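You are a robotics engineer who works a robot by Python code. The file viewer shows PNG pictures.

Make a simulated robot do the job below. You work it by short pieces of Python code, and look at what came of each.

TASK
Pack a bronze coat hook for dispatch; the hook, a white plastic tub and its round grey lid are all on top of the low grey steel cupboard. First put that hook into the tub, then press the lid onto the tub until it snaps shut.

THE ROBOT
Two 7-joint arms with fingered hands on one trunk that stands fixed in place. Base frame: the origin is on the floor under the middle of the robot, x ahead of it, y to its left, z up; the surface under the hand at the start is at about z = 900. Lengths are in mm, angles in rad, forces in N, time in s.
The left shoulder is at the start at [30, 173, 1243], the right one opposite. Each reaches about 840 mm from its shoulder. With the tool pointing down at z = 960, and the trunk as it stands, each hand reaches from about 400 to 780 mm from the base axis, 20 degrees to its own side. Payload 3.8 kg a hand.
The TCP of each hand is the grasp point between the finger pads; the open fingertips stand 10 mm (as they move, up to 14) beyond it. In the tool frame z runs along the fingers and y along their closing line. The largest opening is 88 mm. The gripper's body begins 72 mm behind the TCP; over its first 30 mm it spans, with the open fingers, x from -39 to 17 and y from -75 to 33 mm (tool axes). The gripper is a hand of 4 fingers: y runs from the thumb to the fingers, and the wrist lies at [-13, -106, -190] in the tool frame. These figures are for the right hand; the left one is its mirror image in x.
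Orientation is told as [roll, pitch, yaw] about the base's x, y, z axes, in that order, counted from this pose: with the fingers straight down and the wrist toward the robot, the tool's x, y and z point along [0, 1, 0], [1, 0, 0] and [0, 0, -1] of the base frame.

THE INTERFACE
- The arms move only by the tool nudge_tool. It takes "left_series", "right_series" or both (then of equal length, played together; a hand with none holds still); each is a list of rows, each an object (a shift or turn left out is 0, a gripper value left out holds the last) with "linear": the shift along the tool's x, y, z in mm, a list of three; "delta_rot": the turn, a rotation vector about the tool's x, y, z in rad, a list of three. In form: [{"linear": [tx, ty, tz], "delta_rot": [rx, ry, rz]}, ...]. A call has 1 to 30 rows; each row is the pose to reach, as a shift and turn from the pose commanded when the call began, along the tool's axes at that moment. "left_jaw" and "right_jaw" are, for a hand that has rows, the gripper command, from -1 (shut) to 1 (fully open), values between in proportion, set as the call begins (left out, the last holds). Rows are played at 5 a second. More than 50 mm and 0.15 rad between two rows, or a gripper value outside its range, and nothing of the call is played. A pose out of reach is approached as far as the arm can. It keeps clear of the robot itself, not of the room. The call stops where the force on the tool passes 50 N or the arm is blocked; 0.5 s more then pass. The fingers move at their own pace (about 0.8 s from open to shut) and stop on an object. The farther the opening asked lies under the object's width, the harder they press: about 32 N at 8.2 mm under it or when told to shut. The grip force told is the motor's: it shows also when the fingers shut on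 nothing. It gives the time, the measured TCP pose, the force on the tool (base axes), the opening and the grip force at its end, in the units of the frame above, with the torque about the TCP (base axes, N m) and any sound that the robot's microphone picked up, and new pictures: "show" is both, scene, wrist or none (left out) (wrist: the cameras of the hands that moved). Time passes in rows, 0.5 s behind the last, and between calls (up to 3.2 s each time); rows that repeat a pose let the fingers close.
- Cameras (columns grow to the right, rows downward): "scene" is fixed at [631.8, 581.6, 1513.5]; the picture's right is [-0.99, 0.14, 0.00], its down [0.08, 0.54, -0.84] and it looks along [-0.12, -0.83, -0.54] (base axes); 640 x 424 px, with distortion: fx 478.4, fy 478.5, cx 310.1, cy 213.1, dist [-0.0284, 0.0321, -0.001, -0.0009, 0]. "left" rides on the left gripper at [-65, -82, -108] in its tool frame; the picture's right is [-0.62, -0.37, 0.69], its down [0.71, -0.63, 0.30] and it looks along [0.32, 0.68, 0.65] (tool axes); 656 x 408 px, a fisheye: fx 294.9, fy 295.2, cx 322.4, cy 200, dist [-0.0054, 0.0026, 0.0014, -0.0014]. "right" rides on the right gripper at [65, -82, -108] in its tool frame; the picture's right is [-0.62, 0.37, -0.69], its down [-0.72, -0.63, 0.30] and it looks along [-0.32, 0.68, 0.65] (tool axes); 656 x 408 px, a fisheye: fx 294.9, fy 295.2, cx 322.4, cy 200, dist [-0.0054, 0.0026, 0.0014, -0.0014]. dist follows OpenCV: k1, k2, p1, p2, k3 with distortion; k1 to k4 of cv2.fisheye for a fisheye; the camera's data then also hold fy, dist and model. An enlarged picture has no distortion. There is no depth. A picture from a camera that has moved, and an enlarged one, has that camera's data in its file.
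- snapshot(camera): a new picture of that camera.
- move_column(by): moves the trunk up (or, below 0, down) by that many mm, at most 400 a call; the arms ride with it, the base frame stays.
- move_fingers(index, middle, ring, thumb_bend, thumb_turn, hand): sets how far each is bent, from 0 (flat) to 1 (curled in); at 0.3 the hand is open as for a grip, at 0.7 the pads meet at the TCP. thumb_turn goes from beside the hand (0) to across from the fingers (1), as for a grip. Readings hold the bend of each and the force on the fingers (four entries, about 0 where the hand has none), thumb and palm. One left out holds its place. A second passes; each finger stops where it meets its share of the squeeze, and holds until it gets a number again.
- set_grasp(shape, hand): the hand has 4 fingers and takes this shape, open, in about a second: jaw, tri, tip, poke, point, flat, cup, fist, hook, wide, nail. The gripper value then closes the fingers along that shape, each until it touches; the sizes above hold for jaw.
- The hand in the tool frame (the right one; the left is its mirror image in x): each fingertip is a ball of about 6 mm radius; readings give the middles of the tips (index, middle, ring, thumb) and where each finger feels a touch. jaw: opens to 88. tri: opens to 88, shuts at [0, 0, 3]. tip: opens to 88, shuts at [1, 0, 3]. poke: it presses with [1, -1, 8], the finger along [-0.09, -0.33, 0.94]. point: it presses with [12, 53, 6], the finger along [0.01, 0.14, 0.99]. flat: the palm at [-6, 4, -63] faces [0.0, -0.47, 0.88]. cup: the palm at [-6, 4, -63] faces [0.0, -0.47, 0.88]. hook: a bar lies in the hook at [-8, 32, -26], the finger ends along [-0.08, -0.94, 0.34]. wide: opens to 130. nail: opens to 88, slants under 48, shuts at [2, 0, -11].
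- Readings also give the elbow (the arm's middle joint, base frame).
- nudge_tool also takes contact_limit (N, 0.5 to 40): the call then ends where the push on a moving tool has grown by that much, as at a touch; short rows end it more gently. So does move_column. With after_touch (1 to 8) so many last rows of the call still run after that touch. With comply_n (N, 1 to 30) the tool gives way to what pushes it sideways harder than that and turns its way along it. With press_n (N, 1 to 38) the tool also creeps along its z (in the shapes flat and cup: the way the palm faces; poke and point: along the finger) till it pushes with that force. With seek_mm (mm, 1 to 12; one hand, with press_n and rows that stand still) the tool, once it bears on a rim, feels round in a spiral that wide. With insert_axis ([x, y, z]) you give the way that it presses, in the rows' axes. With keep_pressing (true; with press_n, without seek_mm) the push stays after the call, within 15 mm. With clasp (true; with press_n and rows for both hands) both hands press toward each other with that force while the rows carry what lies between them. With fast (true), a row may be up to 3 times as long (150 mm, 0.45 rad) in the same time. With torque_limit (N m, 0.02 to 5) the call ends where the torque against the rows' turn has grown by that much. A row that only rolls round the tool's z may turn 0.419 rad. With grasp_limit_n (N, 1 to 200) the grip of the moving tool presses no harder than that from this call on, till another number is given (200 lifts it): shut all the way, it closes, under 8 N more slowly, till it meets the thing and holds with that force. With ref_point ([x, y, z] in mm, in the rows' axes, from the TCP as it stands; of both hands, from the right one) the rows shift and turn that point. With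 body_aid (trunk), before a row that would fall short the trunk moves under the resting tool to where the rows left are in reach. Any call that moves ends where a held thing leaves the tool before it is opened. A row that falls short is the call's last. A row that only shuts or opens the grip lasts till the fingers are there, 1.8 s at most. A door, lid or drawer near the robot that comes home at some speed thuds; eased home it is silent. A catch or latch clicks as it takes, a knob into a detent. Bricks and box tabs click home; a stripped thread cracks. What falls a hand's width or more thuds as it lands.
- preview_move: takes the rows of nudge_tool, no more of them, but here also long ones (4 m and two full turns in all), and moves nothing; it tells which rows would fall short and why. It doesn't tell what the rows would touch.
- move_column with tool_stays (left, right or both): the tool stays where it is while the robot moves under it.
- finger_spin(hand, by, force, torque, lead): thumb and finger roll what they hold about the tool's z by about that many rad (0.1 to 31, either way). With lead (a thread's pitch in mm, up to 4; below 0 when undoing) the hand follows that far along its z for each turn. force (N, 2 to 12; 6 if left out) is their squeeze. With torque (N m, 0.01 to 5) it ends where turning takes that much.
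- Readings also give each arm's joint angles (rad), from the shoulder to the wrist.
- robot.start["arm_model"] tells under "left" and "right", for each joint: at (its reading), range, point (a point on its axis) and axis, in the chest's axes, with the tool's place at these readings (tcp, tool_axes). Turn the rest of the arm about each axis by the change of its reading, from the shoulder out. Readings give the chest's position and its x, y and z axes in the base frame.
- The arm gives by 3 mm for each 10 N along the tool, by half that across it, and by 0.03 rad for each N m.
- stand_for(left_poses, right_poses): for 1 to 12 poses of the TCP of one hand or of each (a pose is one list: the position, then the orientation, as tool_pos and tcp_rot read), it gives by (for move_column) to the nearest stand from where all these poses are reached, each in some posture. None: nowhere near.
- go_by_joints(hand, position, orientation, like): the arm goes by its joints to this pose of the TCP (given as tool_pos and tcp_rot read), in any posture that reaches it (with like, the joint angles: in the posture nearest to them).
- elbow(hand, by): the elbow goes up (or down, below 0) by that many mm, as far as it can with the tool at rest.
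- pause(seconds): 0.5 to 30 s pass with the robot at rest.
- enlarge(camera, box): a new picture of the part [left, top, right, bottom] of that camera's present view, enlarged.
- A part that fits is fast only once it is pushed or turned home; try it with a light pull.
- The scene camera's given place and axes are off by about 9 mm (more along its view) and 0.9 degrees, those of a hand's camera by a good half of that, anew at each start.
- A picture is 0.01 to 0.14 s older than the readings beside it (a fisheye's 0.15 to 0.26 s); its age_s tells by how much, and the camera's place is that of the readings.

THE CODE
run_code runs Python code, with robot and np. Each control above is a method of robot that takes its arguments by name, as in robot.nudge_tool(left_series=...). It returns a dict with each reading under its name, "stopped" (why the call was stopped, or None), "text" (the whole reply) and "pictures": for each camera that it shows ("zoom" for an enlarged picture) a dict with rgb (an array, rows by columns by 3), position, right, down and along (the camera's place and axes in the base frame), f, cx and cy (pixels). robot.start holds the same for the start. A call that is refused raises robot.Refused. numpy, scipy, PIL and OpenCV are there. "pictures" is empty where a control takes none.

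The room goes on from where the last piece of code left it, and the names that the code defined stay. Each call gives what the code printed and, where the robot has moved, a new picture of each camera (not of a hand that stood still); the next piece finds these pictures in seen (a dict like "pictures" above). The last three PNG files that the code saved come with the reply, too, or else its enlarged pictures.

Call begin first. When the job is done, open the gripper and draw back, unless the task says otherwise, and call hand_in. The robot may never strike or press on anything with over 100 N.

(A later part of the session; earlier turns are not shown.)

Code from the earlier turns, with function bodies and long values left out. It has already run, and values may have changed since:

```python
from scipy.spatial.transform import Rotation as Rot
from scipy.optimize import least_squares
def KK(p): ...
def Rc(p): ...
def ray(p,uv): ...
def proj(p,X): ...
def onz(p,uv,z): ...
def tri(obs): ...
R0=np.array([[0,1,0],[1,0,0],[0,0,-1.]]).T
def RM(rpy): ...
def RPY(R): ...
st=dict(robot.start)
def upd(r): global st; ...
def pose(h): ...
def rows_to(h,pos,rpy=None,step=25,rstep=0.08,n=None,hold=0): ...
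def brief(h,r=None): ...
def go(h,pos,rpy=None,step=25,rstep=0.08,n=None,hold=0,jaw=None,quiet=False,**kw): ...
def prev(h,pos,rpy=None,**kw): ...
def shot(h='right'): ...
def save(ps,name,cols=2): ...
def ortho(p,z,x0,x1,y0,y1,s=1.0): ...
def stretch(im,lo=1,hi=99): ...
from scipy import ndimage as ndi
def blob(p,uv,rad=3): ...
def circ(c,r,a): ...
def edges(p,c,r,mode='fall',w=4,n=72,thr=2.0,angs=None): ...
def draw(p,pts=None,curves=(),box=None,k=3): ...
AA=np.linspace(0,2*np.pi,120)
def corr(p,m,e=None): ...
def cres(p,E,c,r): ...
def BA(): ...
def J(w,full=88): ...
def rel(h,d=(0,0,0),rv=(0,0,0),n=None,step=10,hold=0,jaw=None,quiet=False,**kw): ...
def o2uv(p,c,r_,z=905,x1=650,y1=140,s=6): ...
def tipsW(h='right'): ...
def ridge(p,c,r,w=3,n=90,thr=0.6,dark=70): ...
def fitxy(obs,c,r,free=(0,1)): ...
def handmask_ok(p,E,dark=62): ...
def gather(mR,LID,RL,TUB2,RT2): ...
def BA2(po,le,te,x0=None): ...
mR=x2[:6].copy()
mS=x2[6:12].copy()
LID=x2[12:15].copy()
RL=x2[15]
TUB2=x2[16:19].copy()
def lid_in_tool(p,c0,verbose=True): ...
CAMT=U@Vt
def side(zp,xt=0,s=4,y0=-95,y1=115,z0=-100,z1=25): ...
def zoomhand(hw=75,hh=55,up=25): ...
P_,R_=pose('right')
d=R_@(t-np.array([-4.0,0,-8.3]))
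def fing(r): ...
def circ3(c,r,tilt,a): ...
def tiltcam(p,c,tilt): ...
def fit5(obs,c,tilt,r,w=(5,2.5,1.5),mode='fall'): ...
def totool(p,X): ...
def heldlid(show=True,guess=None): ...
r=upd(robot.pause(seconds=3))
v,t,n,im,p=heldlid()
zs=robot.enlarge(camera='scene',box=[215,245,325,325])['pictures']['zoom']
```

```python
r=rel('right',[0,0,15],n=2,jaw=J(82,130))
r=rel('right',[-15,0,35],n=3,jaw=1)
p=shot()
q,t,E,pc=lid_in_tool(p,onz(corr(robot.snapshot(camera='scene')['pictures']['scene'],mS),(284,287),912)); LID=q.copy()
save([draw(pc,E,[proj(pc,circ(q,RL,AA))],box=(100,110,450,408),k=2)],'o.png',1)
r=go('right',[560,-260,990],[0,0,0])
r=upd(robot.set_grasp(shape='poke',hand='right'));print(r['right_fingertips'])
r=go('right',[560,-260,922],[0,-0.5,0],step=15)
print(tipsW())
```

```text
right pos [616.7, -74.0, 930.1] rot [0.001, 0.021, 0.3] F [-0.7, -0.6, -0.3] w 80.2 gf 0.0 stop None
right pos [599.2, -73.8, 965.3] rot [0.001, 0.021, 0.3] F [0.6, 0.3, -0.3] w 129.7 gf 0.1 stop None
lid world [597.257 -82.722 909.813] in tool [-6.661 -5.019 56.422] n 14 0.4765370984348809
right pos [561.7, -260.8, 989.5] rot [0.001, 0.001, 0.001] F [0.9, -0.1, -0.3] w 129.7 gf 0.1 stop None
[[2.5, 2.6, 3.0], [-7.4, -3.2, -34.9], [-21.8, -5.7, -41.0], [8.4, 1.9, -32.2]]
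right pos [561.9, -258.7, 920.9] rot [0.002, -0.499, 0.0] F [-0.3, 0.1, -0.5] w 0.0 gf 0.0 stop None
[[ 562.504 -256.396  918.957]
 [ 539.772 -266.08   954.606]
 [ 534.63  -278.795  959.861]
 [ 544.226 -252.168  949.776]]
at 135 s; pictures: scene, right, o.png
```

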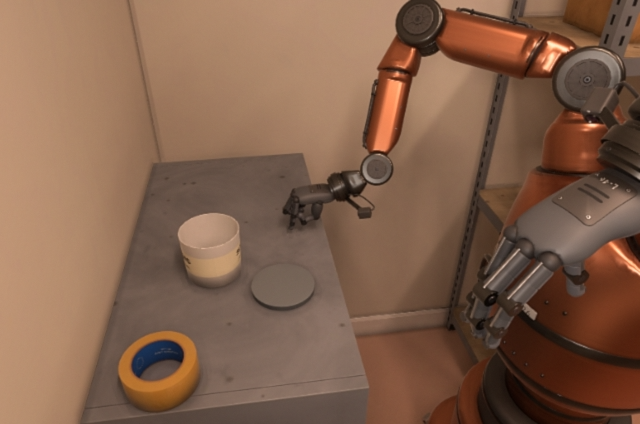

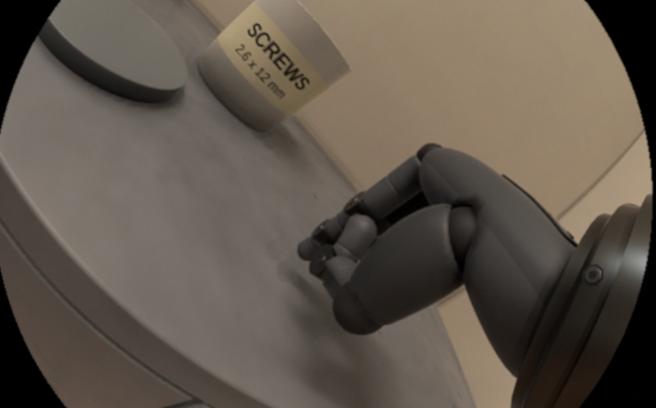

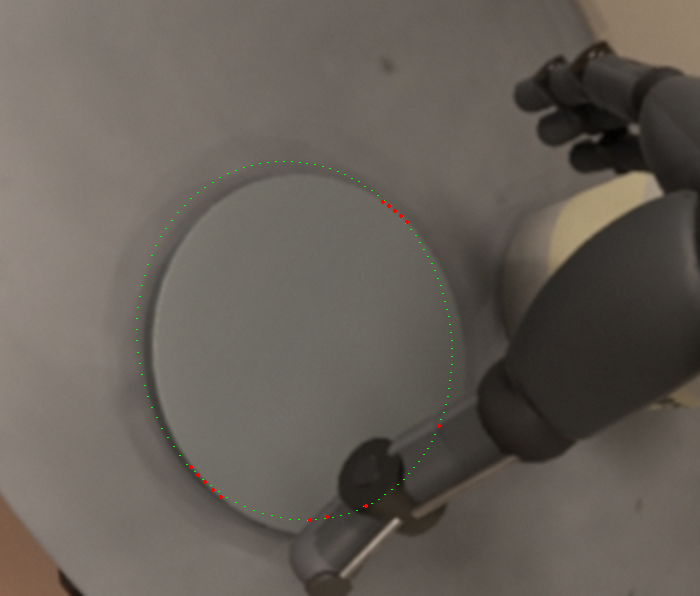

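```python
Lp=p
r=rel('right',[0,0,-16],n=12,contact_limit=2.5); fing(r)
r=rel('right',[0,0,-2.0],n=1,hold=4); fing(r)
for k in range(3):
    r=rel('right',[0,-5,0],n=4,hold=3,quiet=True); m=np.array(r['right_mean force']); print(r['right_contact_force'],m,np.hypot(m[0],m[1])/m[2],r['right_finger forces'],r['right_fingertips'][0])
r=rel('right',[0,0,60],step=15)
```

```text
right pos [561.7, -259.1, 907.0] rot [0.002, -0.498, -0.002] F [-0.5, 0.0, 1.3] w 0.0 gf 0.1 stop stopped in row 12 (right hand): the force on the tool changed by as much as was asked; the commanded pose now lies on the row's line, as far along as the tool got
ff [1.6, 0.0, 0.0, 0.0, 0.1, 0.0] 
 touch [[2.3, 0.2, 6.7], None, None, None] 
 tips [[1.6, 1.9, 3.0], [-7.3, -3.3, -40.2], [-20.0, -5.3, -47.3], [6.6, -1.7, -33.8]] mean None M [-0.02, -0.02, 0.0]
right pos [561.7, -259.0, 906.6] rot [0.002, -0.501, 0.0] F [-1.5, -0.2, 4.8] w 0.0 gf 0.1 stop None
ff [4.4, 0.0, 0.1, 0.0, 0.1, 0.1] 
 touch [[2.6, 1.6, 8.2], None, None, None] 
 tips [[1.6, 1.9, 3.0], [-7.3, -3.3, -40.2], [-20.0, -5.3, -47.3], [6.6, -1.7, -33.8]] mean [-0.97, -0.08, 4.24] M [-0.03, 0.0, 0.0]
[1.0, 2.1, 2.7] [0.37 1.43 2.85] 0.5182778025139023 [2.9, 0.0, 0.1, 0.0, 0.1, 0.0] [1.6, 1.9, 3.0]
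[0.0, 1.7, 4.7] [-0.32  2.31  5.37] 0.4342754517544826 [4.9, 0.0, 0.1, 0.0, 0.0, 0.1] [1.6, 1.9, 3.0]
[0.5, 0.9, 3.4] [0.11 1.18 3.8 ] 0.31187263896707595 [3.8, 0.1, 0.1, 0.0, 0.0, 0.0] [1.7, 0.4, 2.0]
right pos [561.2, -272.7, 968.1] rot [0.002, -0.495, 0.001] F [-0.4, 0.2, 0.0] w 0.0 gf 0.0 stop None
at 145 s; pictures: scene, right
```

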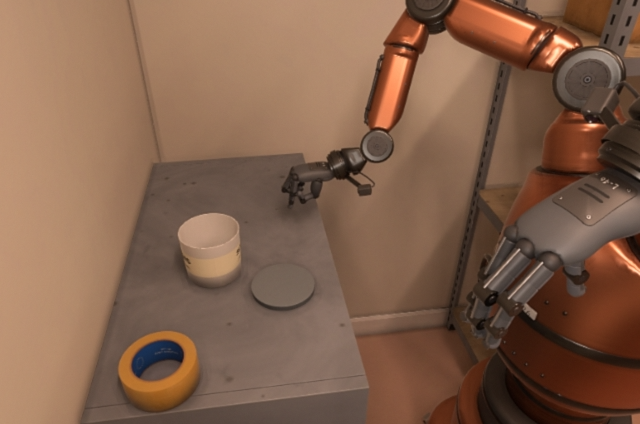

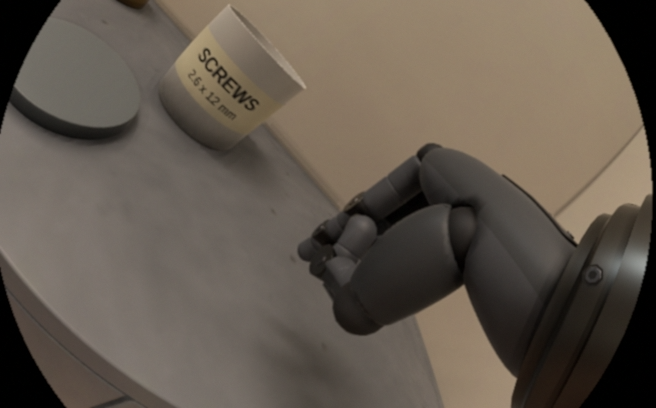

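```python
pc=corr(Lp,mR)
v,Es,e=fit5([(pc,1)],[596,-88,912],[0,0],RL,w=(8,4,2,1.5)); print(v,e,len(Es[0]))
q,e=fitxy([(pc,Es[0])],[596,-88,912],RL); print(q,e)
zs=robot.enlarge(camera='scene',box=[230,245,340,325])['pictures']['zoom']; zc=corr(zs,mS)
v2,Es2,e=fit5([(zc,4)],q[:3],[0,0],RL,w=(4,2,1)); print(v2,e,len(Es2[0]), fitxy([(zc,Es2[0])],q[:3],RL))
LID=q[:3].copy()
PSI=-0.25
fw=np.array([np.cos(PSI),np.sin(PSI),0]); lf=np.array([-np.sin(PSI),np.cos(PSI),0]); up=np.array([0,0,1.])
RR=Rot.from_euler('ZXY',[PSI,0.44,0]).as_matrix()@R0
RLf=Rot.from_euler('ZXY',[PSI-0.05,-0.5,-0.42]).as_matrix()@R0
rpyR,rpyL=RPY(RR),RPY(RLf);print(rpyR,rpyL)
def both_rows(pR,pL,n,rR=None,rL=None):
    return dict(right_series=rows_to('right',pR,rR,n=n),left_series=rows_to('left',pL,rL,n=n))
for c in (LID+[0,0,-4],LID+[0,0,110],TUB2+[0,0,25],TUB2):
    pR=c-57*lf;pL=c+64*lf
    print(c,robot.preview_move(**both_rows(pR,pL,10,rpyR,rpyL))['text'].split('\n')[:2])
    print(robot.stand_for(right_poses=[list(pR)+list(rpyR)],left_poses=[list(pL)+list(rpyL)])['text'])
```

```text
[597.569 -88.782 912.621  -0.001   0.004] 0.09932873984440135 130
[597.79  -88.82  912.     59.245] 0.12151363511344589
[596.255 -88.504 911.696  -0.001   0.003] 0.02617561260034673 160 (array([596.276, -88.176, 912.   ,  59.245]), np.float64(0.15892145445144157))
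[ 0.44  0.   -0.25] [-0.539 -0.366 -0.089]
[597.79 -88.82 908.  ] ['every row is in reach', 'left fingertips at the last pose, as now bent (base frame): [[658.0, -36.0, 926.0], [663.0, -25.0, 919.0], [666.0, -12.0, 914.0], [567.0, -24.0, 889.0]]']
by: 0.0
[ 597.79  -88.82 1022.  ] ['every row is in reach', 'left fingertips at the last pose, as now bent (base frame): [[658.0, -36.0, 1040.0], [663.0, -25.0, 1033.0], [666.0, -12.0, 1028.0], [567.0, -24.0, 1003.0]]']
by: 0.0
[ 725.594 -156.283 1026.816] ['every row is in reach', 'left fingertips at the last pose, as now bent (base frame): [[786.0, -104.0, 1045.0], [791.0, -92.0, 1037.0], [794.0, -79.0, 1033.0], [695.0, -91.0, 1008.0]]']
by: -100.0
[ 725.594 -156.283 1001.816] ['every row is in reach', 'left fingertips at the last pose, as now bent (base frame): [[786.0, -104.0, 1020.0], [791.0, -93.0, 1012.0], [794.0, -79.0, 1008.0], [695.0, -91.0, 983.0]]']
by: -100.0
at 145 s; pictures: scene, 198_zoom.png
```

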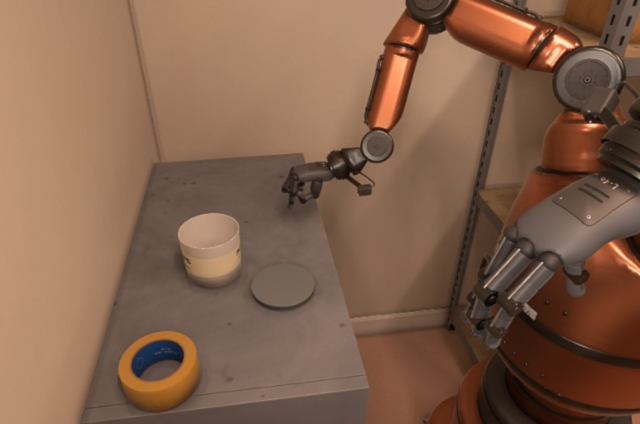

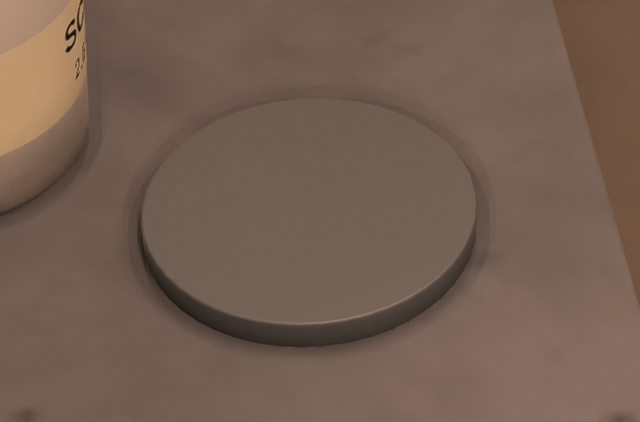

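```python
LID=np.array([597.2,-88.6,912.0])
TZ0=robot.enlarge(camera='scene',box=[156,205,262,295])['pictures']['zoom']
r=go('right',[570,-230,1090],[0.2,0,-0.15])
r=upd(robot.move_column(by=-80)); brief('right');brief('left')
r=upd(robot.set_grasp(shape='tip',hand='right'))
r=upd(robot.set_grasp(shape='poke',hand='left')); print(r['left_fingertips'])
r=go('right',LID-75*lf+[0,0,60],rpyR,jaw=J(50)); print(r['right_fingertips'])
r=go('left',[520,130,1100],[-0.3,-0.2,0.0])
r=go('left',LID+85*lf+[0,0,60],rpyL); print(r['left_fingertips'],r['left_elbow'],r['right_elbow'],r['left_joint angles'],r['right_joint angles'])
```

```text
right pos [571.3, -230.2, 1086.1] rot [0.203, -0.002, -0.153] F [0.1, 0.7, -0.3] w 0.0 gf 0.1 stop None
right pos [570.9, -229.7, 1007.6] rot [0.201, -0.001, -0.153] F [-0.3, -0.6, 1.5] w 0.0 gf 0.0 stop None
left pos [431.5, 339.4, 1169.5] rot [-0.002, -0.002, 0.198] F [-0.6, 0.4, -0.8] w 87.5 gf 0.0 stop None
[[-2.2, 3.9, 3.8], [6.6, -2.6, -34.6], [20.8, -5.7, -42.7], [-8.8, 0.4, -32.0]]
right pos [577.6, -159.1, 972.3] rot [0.443, -0.002, -0.245] F [0.3, -0.4, -0.6] w 45.4 gf 0.0 stop None
[[-0.6, 29.6, 4.4], [-7.3, -3.3, -40.2], [-20.0, -5.3, -47.3], [0.4, -27.5, 2.9]]
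left pos [519.4, 130.4, 1099.2] rot [-0.297, -0.202, 0.001] F [-0.1, -0.4, -0.9] w 0.0 gf 0.0 stop None
left pos [618.4, -8.1, 973.6] rot [-0.542, -0.367, -0.088] F [0.4, 0.1, 0.2] w 0.0 gf 0.0 stop None
[[-2.8, 1.9, 3.2], [7.0, -3.1, -38.7], [20.7, -6.0, -45.9], [-4.8, -3.8, -34.6]] [312.5, 196.4, 1321.5] [257.2, -309.5, 1347.5] [-0.131, 0.958, -0.089, 1.742, -0.538, -0.593, 0.552] [0.309, 0.709, 0.234, 1.869, 0.536, -0.192, -0.494]
at 158 s; pictures: scene, right, left, 208_zoom.png
```

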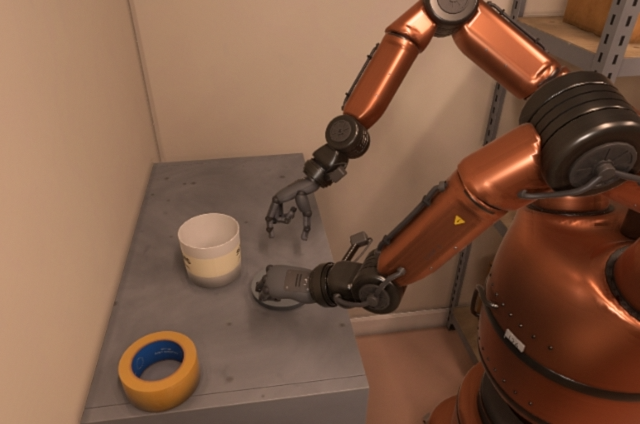

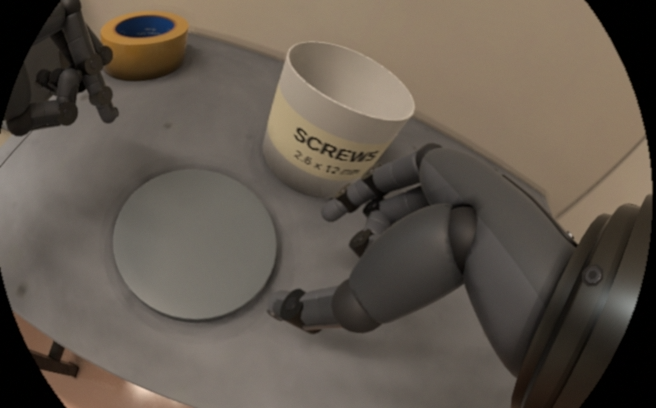

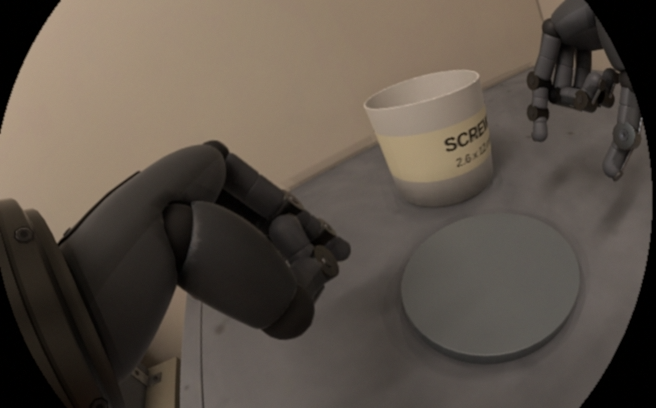

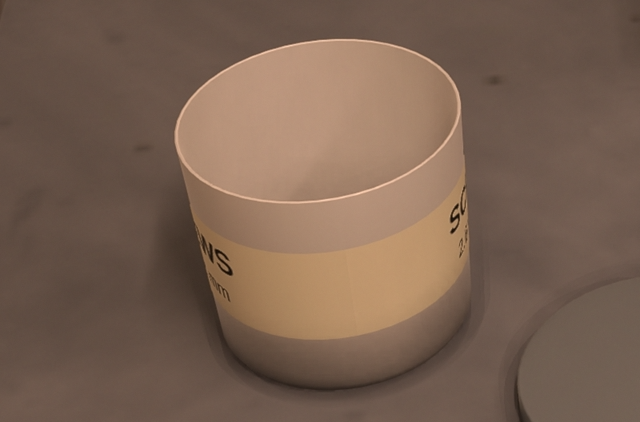

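```python
CAL=[(shot('right'),shot('left'))]
def fg(h,r=None):
    r=r or st; print(h,'ff',r[h+'_finger forces'],'touch',r.get(h+'_touch'),'mean',r.get(h+'_mean force'),'F',r[h+'_contact_force'])
r=go('right',LID-68*lf+[0,0,12],rpyR,step=12)
r=rel('right',[0,0,-20],n=20,contact_limit=2); fg('right',r); print(tipsW('right'))
r=rel('right',[0,0,1.5],n=1)
r=go('left',LID+75*lf+[0,0,12],rpyL,step=12)
r=rel('left',[0,0,-20],n=20,contact_limit=2); fg('left',r); print(tipsW('left'))
r=rel('left',[0,0,1.5],n=1)
CAL.append((shot('right'),shot('left')))
for h in ('right','left'):
    T=tipsW(h)-LID; print(h,np.c_[T@fw,T@lf,T[:,2]])
```

```text
right pos [579.9, -156.2, 923.5] rot [0.444, -0.002, -0.256] F [0.8, -0.5, -0.3] w 50.4 gf 0.1 stop None
right pos [581.6, -155.6, 910.4] rot [0.444, -0.002, -0.254] F [0.2, -1.0, 0.4] w 50.4 gf 0.1 stop stopped in row 15 (right hand): the force on the tool changed by as much as was asked; the commanded pose now lies on the row's line, as far along as the tool got
right ff [0.1, 0.1, 0.0, 0.1, 1.0, 0.0] touch [None, None, None, [-3.8, -35.8, 8.1]] mean None F [0.2, -1.0, 0.4]
[[ 611.585 -162.688  908.346]
 [ 572.471 -176.98   942.424]
 [ 566.76  -191.398  944.512]
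 [ 551.224 -146.476  907.585]]
right pos [581.0, -153.8, 912.2] rot [0.444, -0.002, -0.254] F [0.1, -0.7, 0.4] w 49.9 gf 0.1 stop None
left pos [616.2, -14.9, 923.5] rot [-0.542, -0.367, -0.088] F [-0.4, 0.2, -0.8] w 0.0 gf 0.1 stop None
left pos [615.1, -16.2, 906.4] rot [-0.542, -0.367, -0.088] F [-0.1, 0.5, 1.6] w 0.0 gf 0.1 stop stopped in row 20 (left hand): the force on the tool changed by as much as was asked; the commanded pose now lies on the row's line, as far along as the tool got
left ff [1.7, 0.0, 0.0, 0.0, 0.0, 0.0] touch [[3.3, 2.9, 8.5], None, None, None] mean None F [-0.1, 0.5, 1.6]
[[616.974 -20.431 905.871]
 [603.94   10.846 932.863]
 [602.923  26.446 930.983]
 [601.294  -1.192 935.015]]
left pos [614.5, -15.4, 908.8] rot [-0.541, -0.366, -0.087] F [0.3, -0.2, -0.2] w 0.0 gf 0.1 stop None
right [[  31.435  -66.581   -1.654]
 [  -2.928  -90.106   32.424]
 [  -4.894 -105.489   34.512]
 [ -31.062  -66.125   -2.678]]
left [[  1.755  71.422  -3.424]
 [-18.574  98.569  23.528]
 [-23.41  113.433  21.622]
 [-18.166  86.255  25.704]]
at 174 s; pictures: scene, right, left
```

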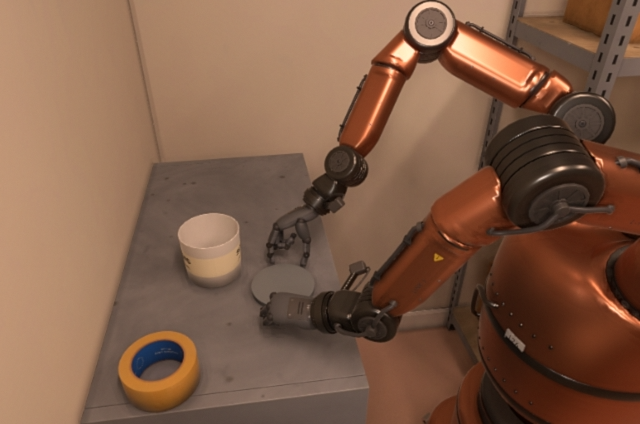

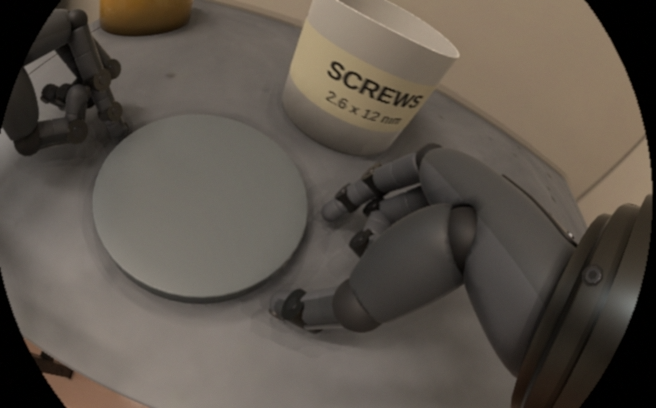

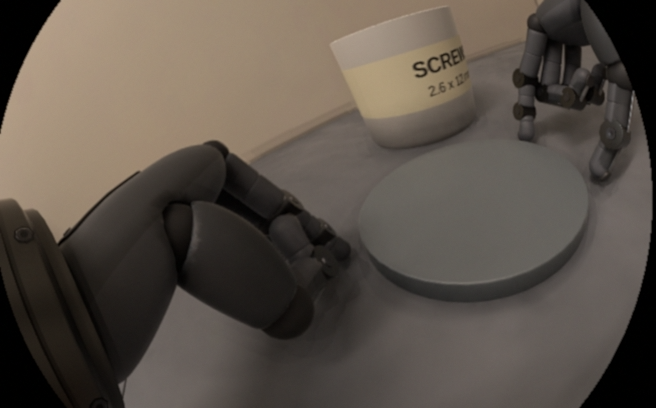

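```python
def mkrows(h,d,rv,n,hold=0):
    p,R=pose(h); dt=R.T@np.array(d,float); rt=R.T@np.array(rv,float)
    rows=[{'linear':(dt*i/n).tolist(),'delta_rot':(rt*i/n).tolist()} for i in range(1,n+1)]
    return rows+[rows[-1]]*hold
def rel2(dR,dL=None,n=1,hold=0,rvR=(0,0,0),rvL=(0,0,0),**kw):
    dL=dR if dL is None else dL
    r=upd(robot.nudge_tool(right_series=mkrows('right',dR,rvR,n,hold),left_series=mkrows('left',dL,rvL,n,hold),**kw))
    for h in('right','left'): brief(h,r); fg(h,r)
    return r
def tipsrel(c):
    T=np.r_[tipsW('right')[[0,3]],tipsW('left')[[0]]]-c; print(np.c_[T@fw,T@lf,T[:,2]].round(1).tolist())
r=rel2(8*lf-1.6*up,-5*lf-1.5*fw-0.8*up,n=5,rvR=0.025*lf,hold=2); tipsrel(LID)
```

```text
right pos [583.9, -145.7, 911.3] rot [0.439, 0.027, -0.252] F [0.3, -0.4, 0.5] w 50.6 gf 0.1 stop None
right ff [0.0, 0.0, 0.1, 0.0, 0.0, 0.0] touch None mean [0.28, -0.27, 0.07] F [0.3, -0.4, 0.5]
left pos [612.8, -19.9, 907.8] rot [-0.544, -0.366, -0.088] F [0.3, 0.3, -0.1] w 0.0 gf 0.0 stop None
left ff [0.1, 0.0, 0.0, 0.1, 0.1, 0.0] touch None mean [0.47, 0.3, 0.08] F [0.3, 0.3, -0.1]
[[32.0, -58.0, -3.6], [-30.5, -57.7, -2.9], [1.0, 66.8, -4.7]]
at 175 s; pictures: scene, right, left
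```

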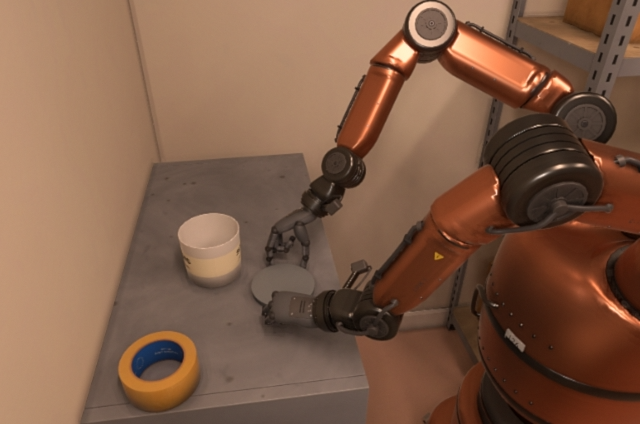

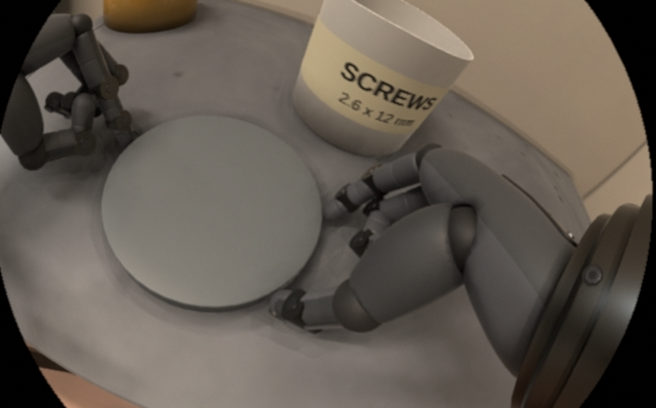

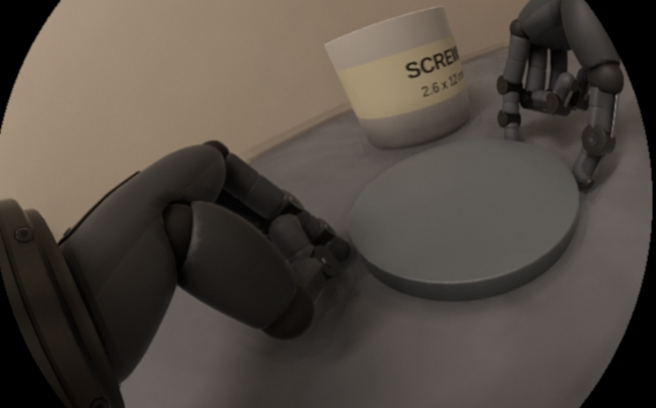

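```python
r=rel2(1.0*lf-0.6*up,-1.5*lf,n=2,hold=1); tipsrel(LID)
def refpt():
    pR,R=pose('right');pL,_=pose('left'); return (R.T@((pL-pR)*0.47)).tolist()
r=rel2([0,0,0],n=1,hold=9,clasp=True,press_n=5,ref_point=refpt()); tipsrel(LID)
print(r['text'][:600])
```

```text
right pos [583.6, -145.3, 911.0] rot [0.438, 0.027, -0.254] F [0.5, -0.5, -0.4] w 50.8 gf 0.0 stop None
right ff [0.2, 0.0, 0.0, 0.1, 0.0, 0.0] touch None mean None F [0.5, -0.5, -0.4]
left pos [613.0, -21.1, 908.1] rot [-0.544, -0.366, -0.088] F [-0.1, -0.3, -0.2] w 0.0 gf 0.1 stop None
left ff [0.0, 0.0, 0.0, 0.0, 0.0, 0.0] touch None mean None F [-0.1, -0.3, -0.2]
[[31.6, -57.8, -4.0], [-30.9, -57.3, -3.2], [1.5, 65.7, -4.4]]
right pos [585.7, -142.6, 910.7] rot [0.437, 0.024, -0.254] F [-1.8, -5.0, 1.8] w 51.3 gf 8.1 stop None
right ff [3.4, 0.0, 0.0, 0.1, 3.9, 0.0] touch [[0.7, 29.9, 5.2], None, None, [2.7, -30.2, 4.2]] mean [-1.17, -3.99, 1.13] F [-1.8, -5.0, 1.8]
left pos [613.5, -24.1, 907.3] rot [-0.539, -0.368, -0.084] F [1.9, 5.7, -0.1] w 0.0 gf 0.1 stop None
left ff [6.1, 0.0, 0.0, 0.0, 0.1, 0.0] touch [[-5.2, 1.9, 6.9], None, None, None] mean [1.1, 3.62, -0.16] F [1.9, 5.7, -0.1]
[[32.3, -54.6, -5.0], [-29.3, -54.5, -3.6], [1.0, 63.1, -5.4]]
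clock: 178.6
left_tool_pos: [613.5, -24.1, 907.3]
left_tcp_rot: [-0.539, -0.368, -0.084]
left_contact_force: [1.9, 5.7, -0.1]
left_mean force: [1.1, 3.62, -0.16]
left_moment: [0.03, -0.01, 0.01]
left_width: 0.0
left_grasp_force: 0.1
left_shape: poke
left_bend: [0.71, 0.93, 0.95, 1.0, 1.0]
left_finger forces: [6.1, 0.0, 0.0, 0.0, 0.1, 0.0]
left_fingertips: [[-2.6, 0.3, 2.6], [7.0, -3.1, -38.7], [20.7, -6.0, -45.9], [-4.8, -3.8, -34.6]]
left_touch: [[-5.2, 1.9, 6.9], -, -, -]
left_joint angles: [-0.129, 1.136, -0.103, 1.679, -0.459, -0.702, 0.475]
left_elbow: [334.2, 174.1, 1270.6]
right_tool_po
at 179 s; pictures: scene, right, left
```

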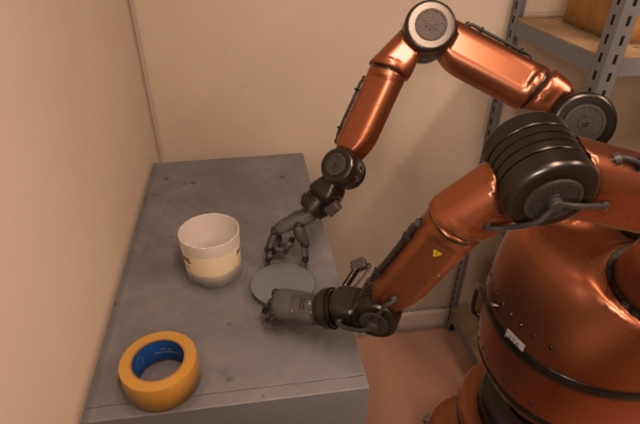

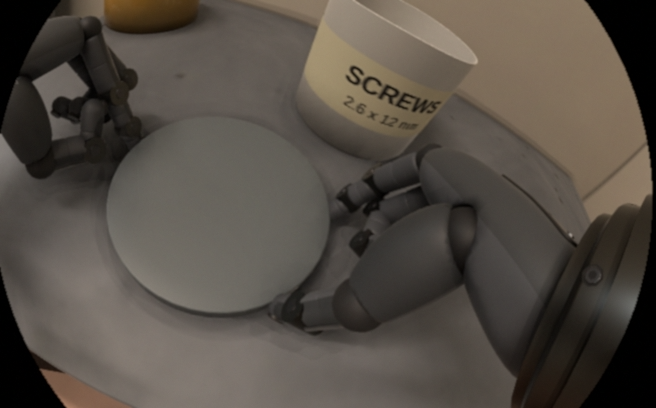

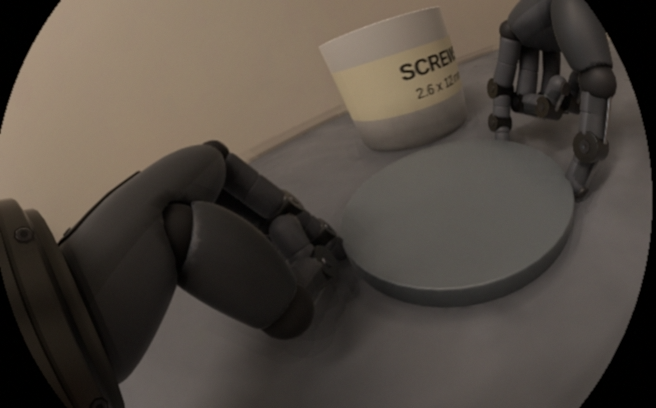

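```python
CAMT_R=CAMT
def lidfit(guess,h='right',m=None,w=(6,3,1.5)):
    p=robot.snapshot(camera=h)['pictures'][h]; pc=corr(p,mR if m is None else m)
    v,Es,e=fit5([(pc,1)],guess,[0,0],RL,w=w)
    t=totool(p,v[:3]) if h=='right' else None
    print(h,'lid',v,'tool',t,'err %.2f'%e,len(Es[0]))
    return v,t,p,Es[0]
v,t,p,E=lidfit(LID); T0=t
def lidguess():
    p,R=pose('right'); return p+R@T0
r=rel2([0,0,10],n=5,hold=2,clasp=True,press_n=5,ref_point=refpt())
v,t,p,E=lidfit(lidguess())
r=upd(robot.pause(seconds=5)); fg('right',r); fg('left',r)
v,t,p,E=lidfit(lidguess())
```

```text
right lid [598.289 -91.671 912.837   0.004  -0.017] tool [50.33  -1.424 22.512] err 0.11 158
right pos [584.9, -141.5, 921.3] rot [0.438, 0.027, -0.256] F [-1.5, -4.1, 0.1] w 49.0 gf 0.5 stop None
right ff [1.2, 0.1, 0.1, 0.0, 2.8, 0.0] touch [[3.3, 28.0, 4.0], None, None, [1.2, -29.2, 3.0]] mean [-1.81, -4.23, 0.19] F [-1.5, -4.1, 0.1]
left pos [612.2, -26.4, 917.8] rot [-0.541, -0.367, -0.085] F [0.9, 4.1, -0.5] w 0.0 gf 0.1 stop None
left ff [4.3, 0.0, 0.0, 0.0, 0.0, 0.0] touch [[-6.0, -0.3, 4.1], None, None, None] mean [1.53, 3.99, 0.27] F [0.9, 4.1, -0.5]
right lid [597.296 -90.411 925.131  -0.01    0.013] tool [50.302 -2.656 20.828] err 0.11 160
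right ff [0.9, 0.0, 0.0, 0.1, 3.1, 0.0] touch [[3.0, 28.9, 4.1], None, None, [0.9, -29.3, 3.0]] mean [-1.26, -3.94, 0.0] F [-1.2, -4.2, 0.2]
left ff [4.1, 0.1, 0.0, 0.0, 0.0, 0.0] touch [[-6.1, -1.2, 3.3], None, None, None] mean [1.19, 3.88, -0.11] F [2.0, 4.9, 0.1]
right lid [597.047 -90.488 925.367  -0.007   0.014] tool [50.179 -2.702 20.408] err 0.11 159
at 186 s; pictures: scene, right, left
```

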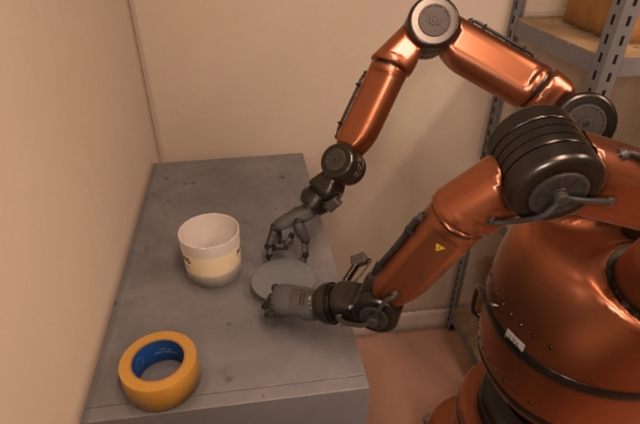

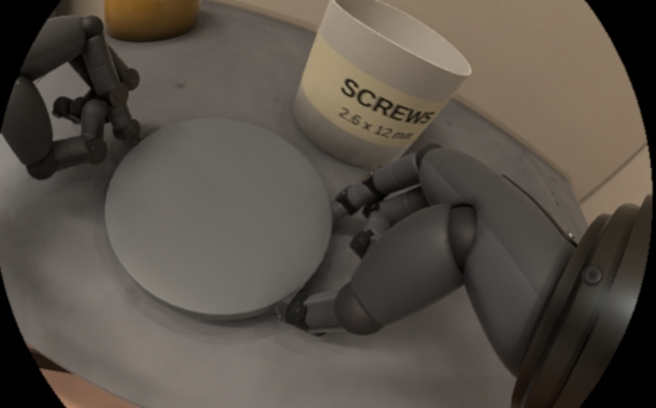

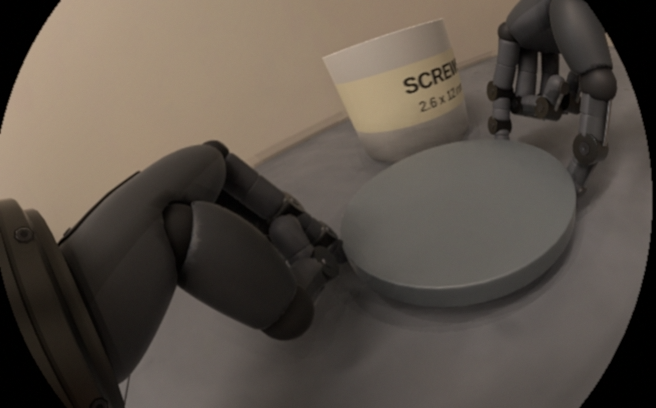

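```python
tipsrel(v[:3])
for i in range(2):
    r=upd(robot.pause(seconds=5)); fg('right',r); fg('left',r)
    v,t,p,E=lidfit(lidguess()); tipsrel(v[:3])
pl=robot.snapshot(camera='left')['pictures']['left']
a=draw(pl,box=(300,90,640,330),k=3); b=draw(p,box=(80,90,420,330),k=3)
g=lambda im:np.clip((im/255.)**0.6*330,0,255).astype(np.uint8)
save([g(a),g(b)],'o.png',2)
```

```text
[[30.5, -52.1, -8.6], [-30.1, -53.8, -6.0], [-1.6, 62.8, -8.9]]
right ff [1.4, 0.0, 0.0, 0.1, 2.5, 0.0] touch [[2.4, 29.8, 4.3], None, None, [1.5, -28.3, 3.2]] mean [-1.31, -3.83, -0.05] F [-1.6, -4.4, 0.7]
left ff [4.0, 0.1, 0.0, 0.0, 0.0, 0.0] touch [[-6.1, -0.3, 3.9], None, None, None] mean [1.25, 3.87, -0.01] F [1.7, 4.6, -1.2]
right lid [598.033 -90.526 925.496  -0.009   0.016] tool [50.401 -1.996 20.356] err 0.10 157
[[30.5, -52.7, -8.3], [-32.6, -52.8, -5.6], [-1.4, 62.4, -7.9]]
right ff [2.1, 0.0, 0.1, 0.0, 1.6, 0.1] touch [[3.4, 29.2, 5.0], None, None, [3.1, -29.2, 2.9]] mean [-0.98, -3.59, -0.13] F [-0.3, -3.8, -0.1]
left ff [3.7, 0.1, 0.0, 0.1, 0.0, 0.1] touch [[-4.7, 2.9, 4.4], None, None, None] mean [0.88, 3.71, 0.04] F [1.4, 3.0, -0.4]
right lid [598.908 -90.494 925.793  -0.009   0.02 ] tool [50.656 -1.274 20.25 ] err 0.10 157
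[[29.8, -53.0, -8.6], [-33.4, -53.0, -5.9], [1.0, 63.1, -8.8]]
at 196 s; pictures: scene
```

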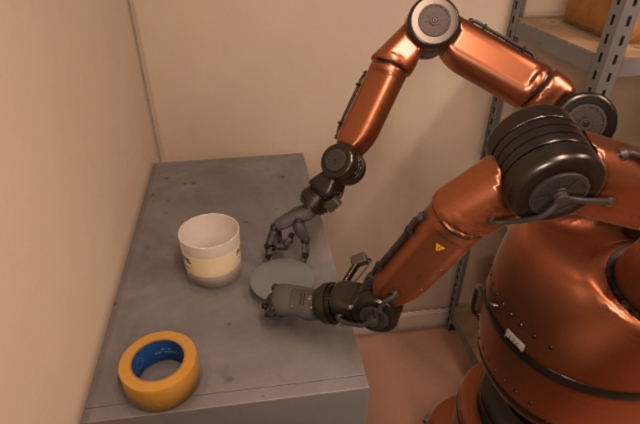

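View /workdir/runs/start0/o.png

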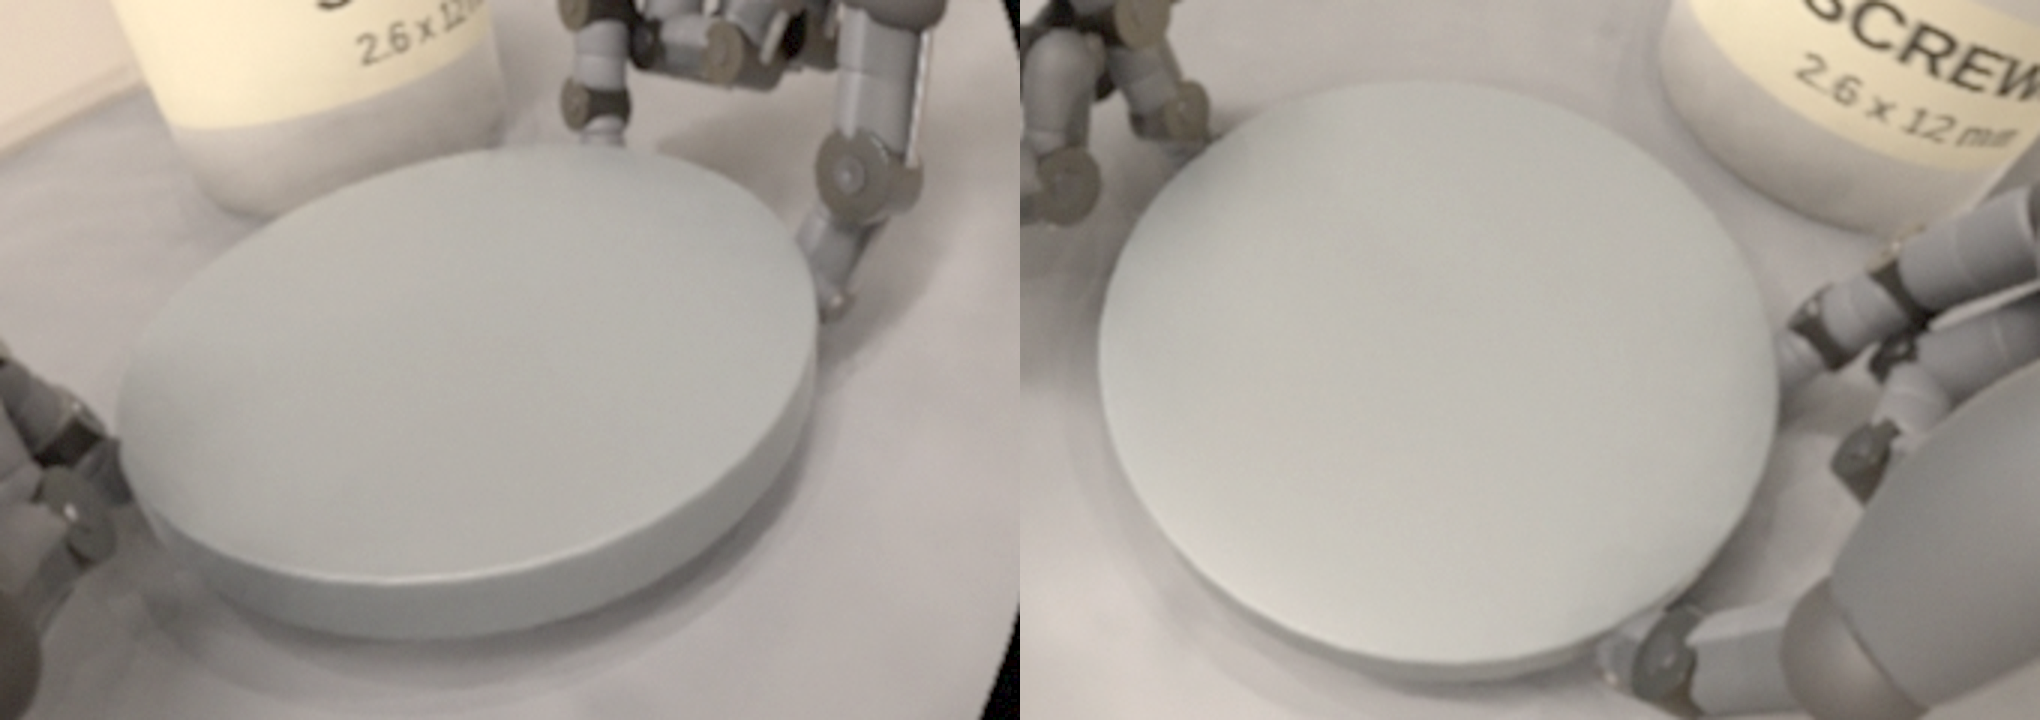

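```python
def yel(p):
    a=p['rgb'].astype(float); q=dict(p); y=((a[...,0]+a[...,1])/2-a[...,2])/(a.sum(2)/3+5)*300
    q['rgb']=np.repeat(y[...,None],3,2); return q
def front(p,c,half=1.0,n=50):
    a0=np.arctan2(p['position'][1]-c[1],p['position'][0]-c[0]); return a0+np.linspace(-half,half,n)
def vedges(p,c,r,angs,sign,w=4,thr=2,step=1.0):
    "edge along a horizontal circle; sign +1: value rises going down the wall"
    g=ndi.gaussian_filter(p['rgb'].astype(float).mean(2),0.7)
    u=proj(p,circ(c,r,angs)); t=proj(p,circ(c,r,angs+0.01))-u; t/=np.linalg.norm(t,axis=1)[:,None]
    nr=np.c_[t[:,1],-t[:,0]]; o=proj(p,circ(np.array(c)-[0,0,1],r,angs))-u; nr*=np.sign((nr*o).sum(1))[:,None]
    s=np.arange(-w,w+.01,0.1);out=[]
    for i in range(len(angs)):
        if not(6<u[i,0]<g.shape[1]-6 and 6<u[i,1]<g.shape[0]-6): continue
        pr=np.mean([ndi.map_coordinates(g,[u[i,1]+s*nr[i,1]+e*t[i,1],u[i,0]+s*nr[i,0]+e*t[i,0]],order=1) for e in(-1,0,1)],0)
        d=ndi.gaussian_filter1d(pr,6,order=1,mode='nearest')*10*sign; j=d.argmax()
        if d[j]>thr and 2<j<len(s)-3: out.append(u[i]+s[j]*nr[i])
    return np.array(out).reshape(-1,2)
tz=corr(TZ0,mS)
v_,Es,e=fit5([(tz,1)],[725,-155,1002],[0,0],55.6,w=(8,4,2)); 
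Eo=Es[0]; print('scene rim 5dof',v_,e,len(Eo))
Er=ridge(tz,[724.5,-155,1002],55,w=6,n=160); print('scene ridge',len(Er),fitxy([(tz,Er)],[725,-155,1001.8],55,(0,1,3)),fitxy([(tz,Er)],[725,-155,1001.8],55,(0,1,2,3)))
qs,_=fitxy([(tz,Er)],[725,-155,1001.8],55,(0,1,3))
for nm,z0,r0,sg in(('up',978,53.8,1),('lo',932,51,-1)):
    E=vedges(yel(tz),[qs[0],qs[1],z0],r0,front(tz,qs,1.3,80),sg,w=14,thr=1.5)
    print(nm,len(E),fitxy([(tz,E)],[qs[0],qs[1],z0],r0,(2,3)))
ims=[draw(tz,Er,[proj(tz,circ(qs[:3],qs[3],AA)),proj(tz,circ([qs[0],qs[1],978],53.8,AA)),proj(tz,circ([qs[0],qs[1],932],51,AA))],k=1)]
pl0=CAL[0][1]
ims.append(draw(pl0,None,[proj(pl0,circ(TUB2,55,AA)),proj(pl0,circ(LID,RL,AA))],box=(330,50,650,380),k=2))
save(ims,'cal.png')
```

```text
scene rim 5dof [ 724.893 -153.1   1003.539   -0.001    0.001] 0.0952587642940905 160
scene ridge 160 (array([ 725.076, -155.413, 1001.8  ,   55.025]), np.float64(0.09056277207544515)) (array([ 724.794, -153.09 , 1003.419,   54.852]), np.float64(0.09056277221814657))
up 80 (array([ 725.076, -155.413,  977.09 ,   54.972]), np.float64(0.2056881613210575))
lo 80 (array([ 725.076, -155.413,  931.452,   52.801]), np.float64(0.2190622910733057))
at 196 s; pictures: cal.png
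```

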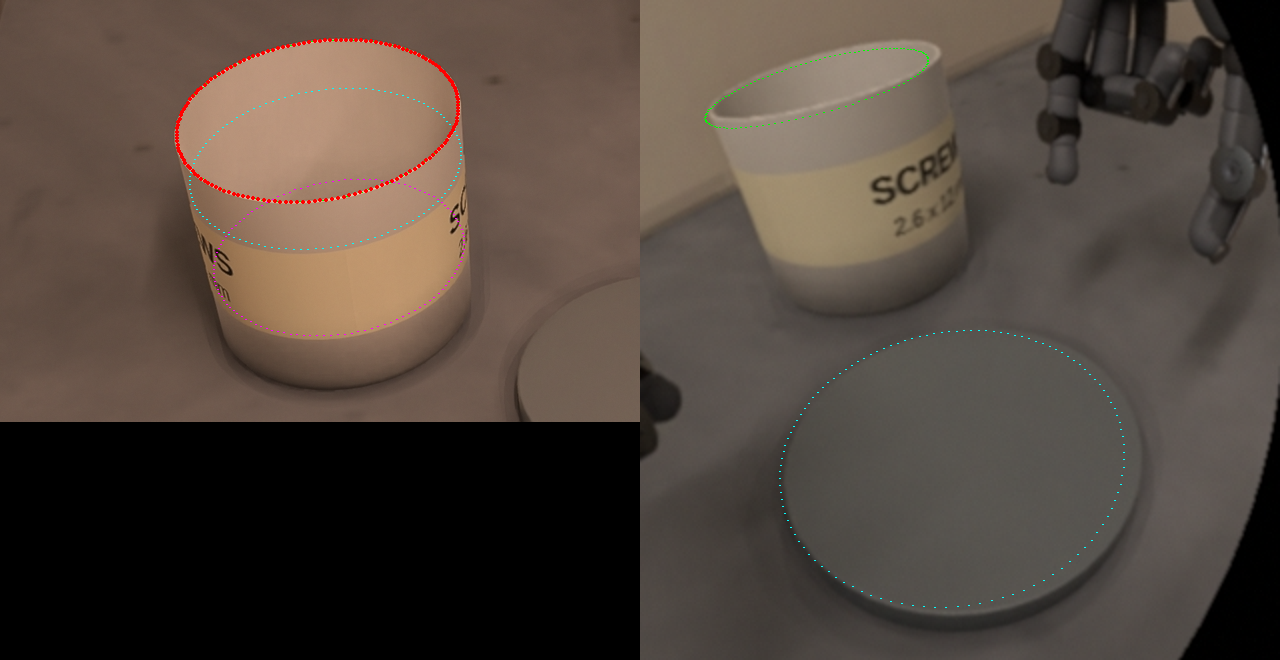

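```python
TUB2=np.array([725.3,-155.9,1001.8]); LABS=[(977.1,54.95,1),(931.45,52.8,-1)]
def feats(pc,lid=None,w=4,rim=True):
    F=[]
    if lid is not None:
        F.append((edges(pc,lid,RL,'fall',w=w,thr=1.2,n=120),lid,RL))
    for z,r_,sg in LABS:
        c=np.array([TUB2[0],TUB2[1],z]); F.append((vedges(yel(pc),c,r_,front(pc,c,1.0,40),sg,w=w,thr=4),c,r_))
    if rim: F.append((ridge(pc,TUB2,55,w=int(min(w,4)),n=90,thr=1.5,dark=60),TUB2,55.))
    return [f for f in F if len(f[0])>3]
def fitmount(ps,m0,lid,ws=(9,5,3,2)):
    m=np.r_[m0,np.zeros(6*len(ps))]
    for w in ws:
        FF=[feats(corr(p,m[:6],m[6+6*i:12+6*i]),lid,w) for i,p in enumerate(ps)]
        def f(m):
            o=[m[:3]/3.5,m[3:6]/0.006,(m[6:].reshape(-1,6)/[.7,.7,.7,.002,.002,.002]).ravel()]
            for i,p in enumerate(ps):
                pc=corr(p,m[:6],m[6+6*i:12+6*i])
                o+=[cres(pc,E,c,r_)/0.6 for E,c,r_ in FF[i]]
            return np.concatenate(o)
        s=least_squares(f,m,loss='soft_l1',x_scale='jac');m=s.x
    print(m[:6],m[6:],np.median(abs(s.fun))*.6,[[len(f[0]) for f in F] for F in FF])
    return m,FF
mL_,FF=fitmount([c[1] for c in CAL],np.zeros(6),LID); mL=mL_[:6]
mR_,FR=fitmount([c[0] for c in CAL],mR,LID,ws=(4,2)); print(mR)
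ims=[]
for i in range(2):
    pc=corr(CAL[i][1],mL,mL_[6+6*i:12+6*i])
    ims.append(draw(pc,np.concatenate([f[0] for f in FF[i]]),[proj(pc,circ(c,r_,AA)) for _,c,r_ in FF[i]],box=(300,0,650,380),k=2))
save(ims,'cal2.png')
```

```text
[ 2.326  3.576  6.341  0.006 -0.013 -0.007] [ 0.411  0.112 -0.191 -0.001 -0.    -0.002 -0.336 -0.149  0.021  0.001
 -0.     0.01 ] 0.33353446316796603 [[116, 40, 40, 78], [112, 40, 40, 43]]
[ 0.506  0.989  2.638 -0.005 -0.     0.003] [-0.267 -1.238 -0.169 -0.    -0.    -0.001  0.312  0.934  0.088  0.
  0.001  0.001] 0.22661552342431113 [[120, 40, 40, 82], [120, 40, 40, 37]]
[ 0.875  1.458  2.438 -0.006 -0.004  0.003]
at 196 s; pictures: cal2.png
```

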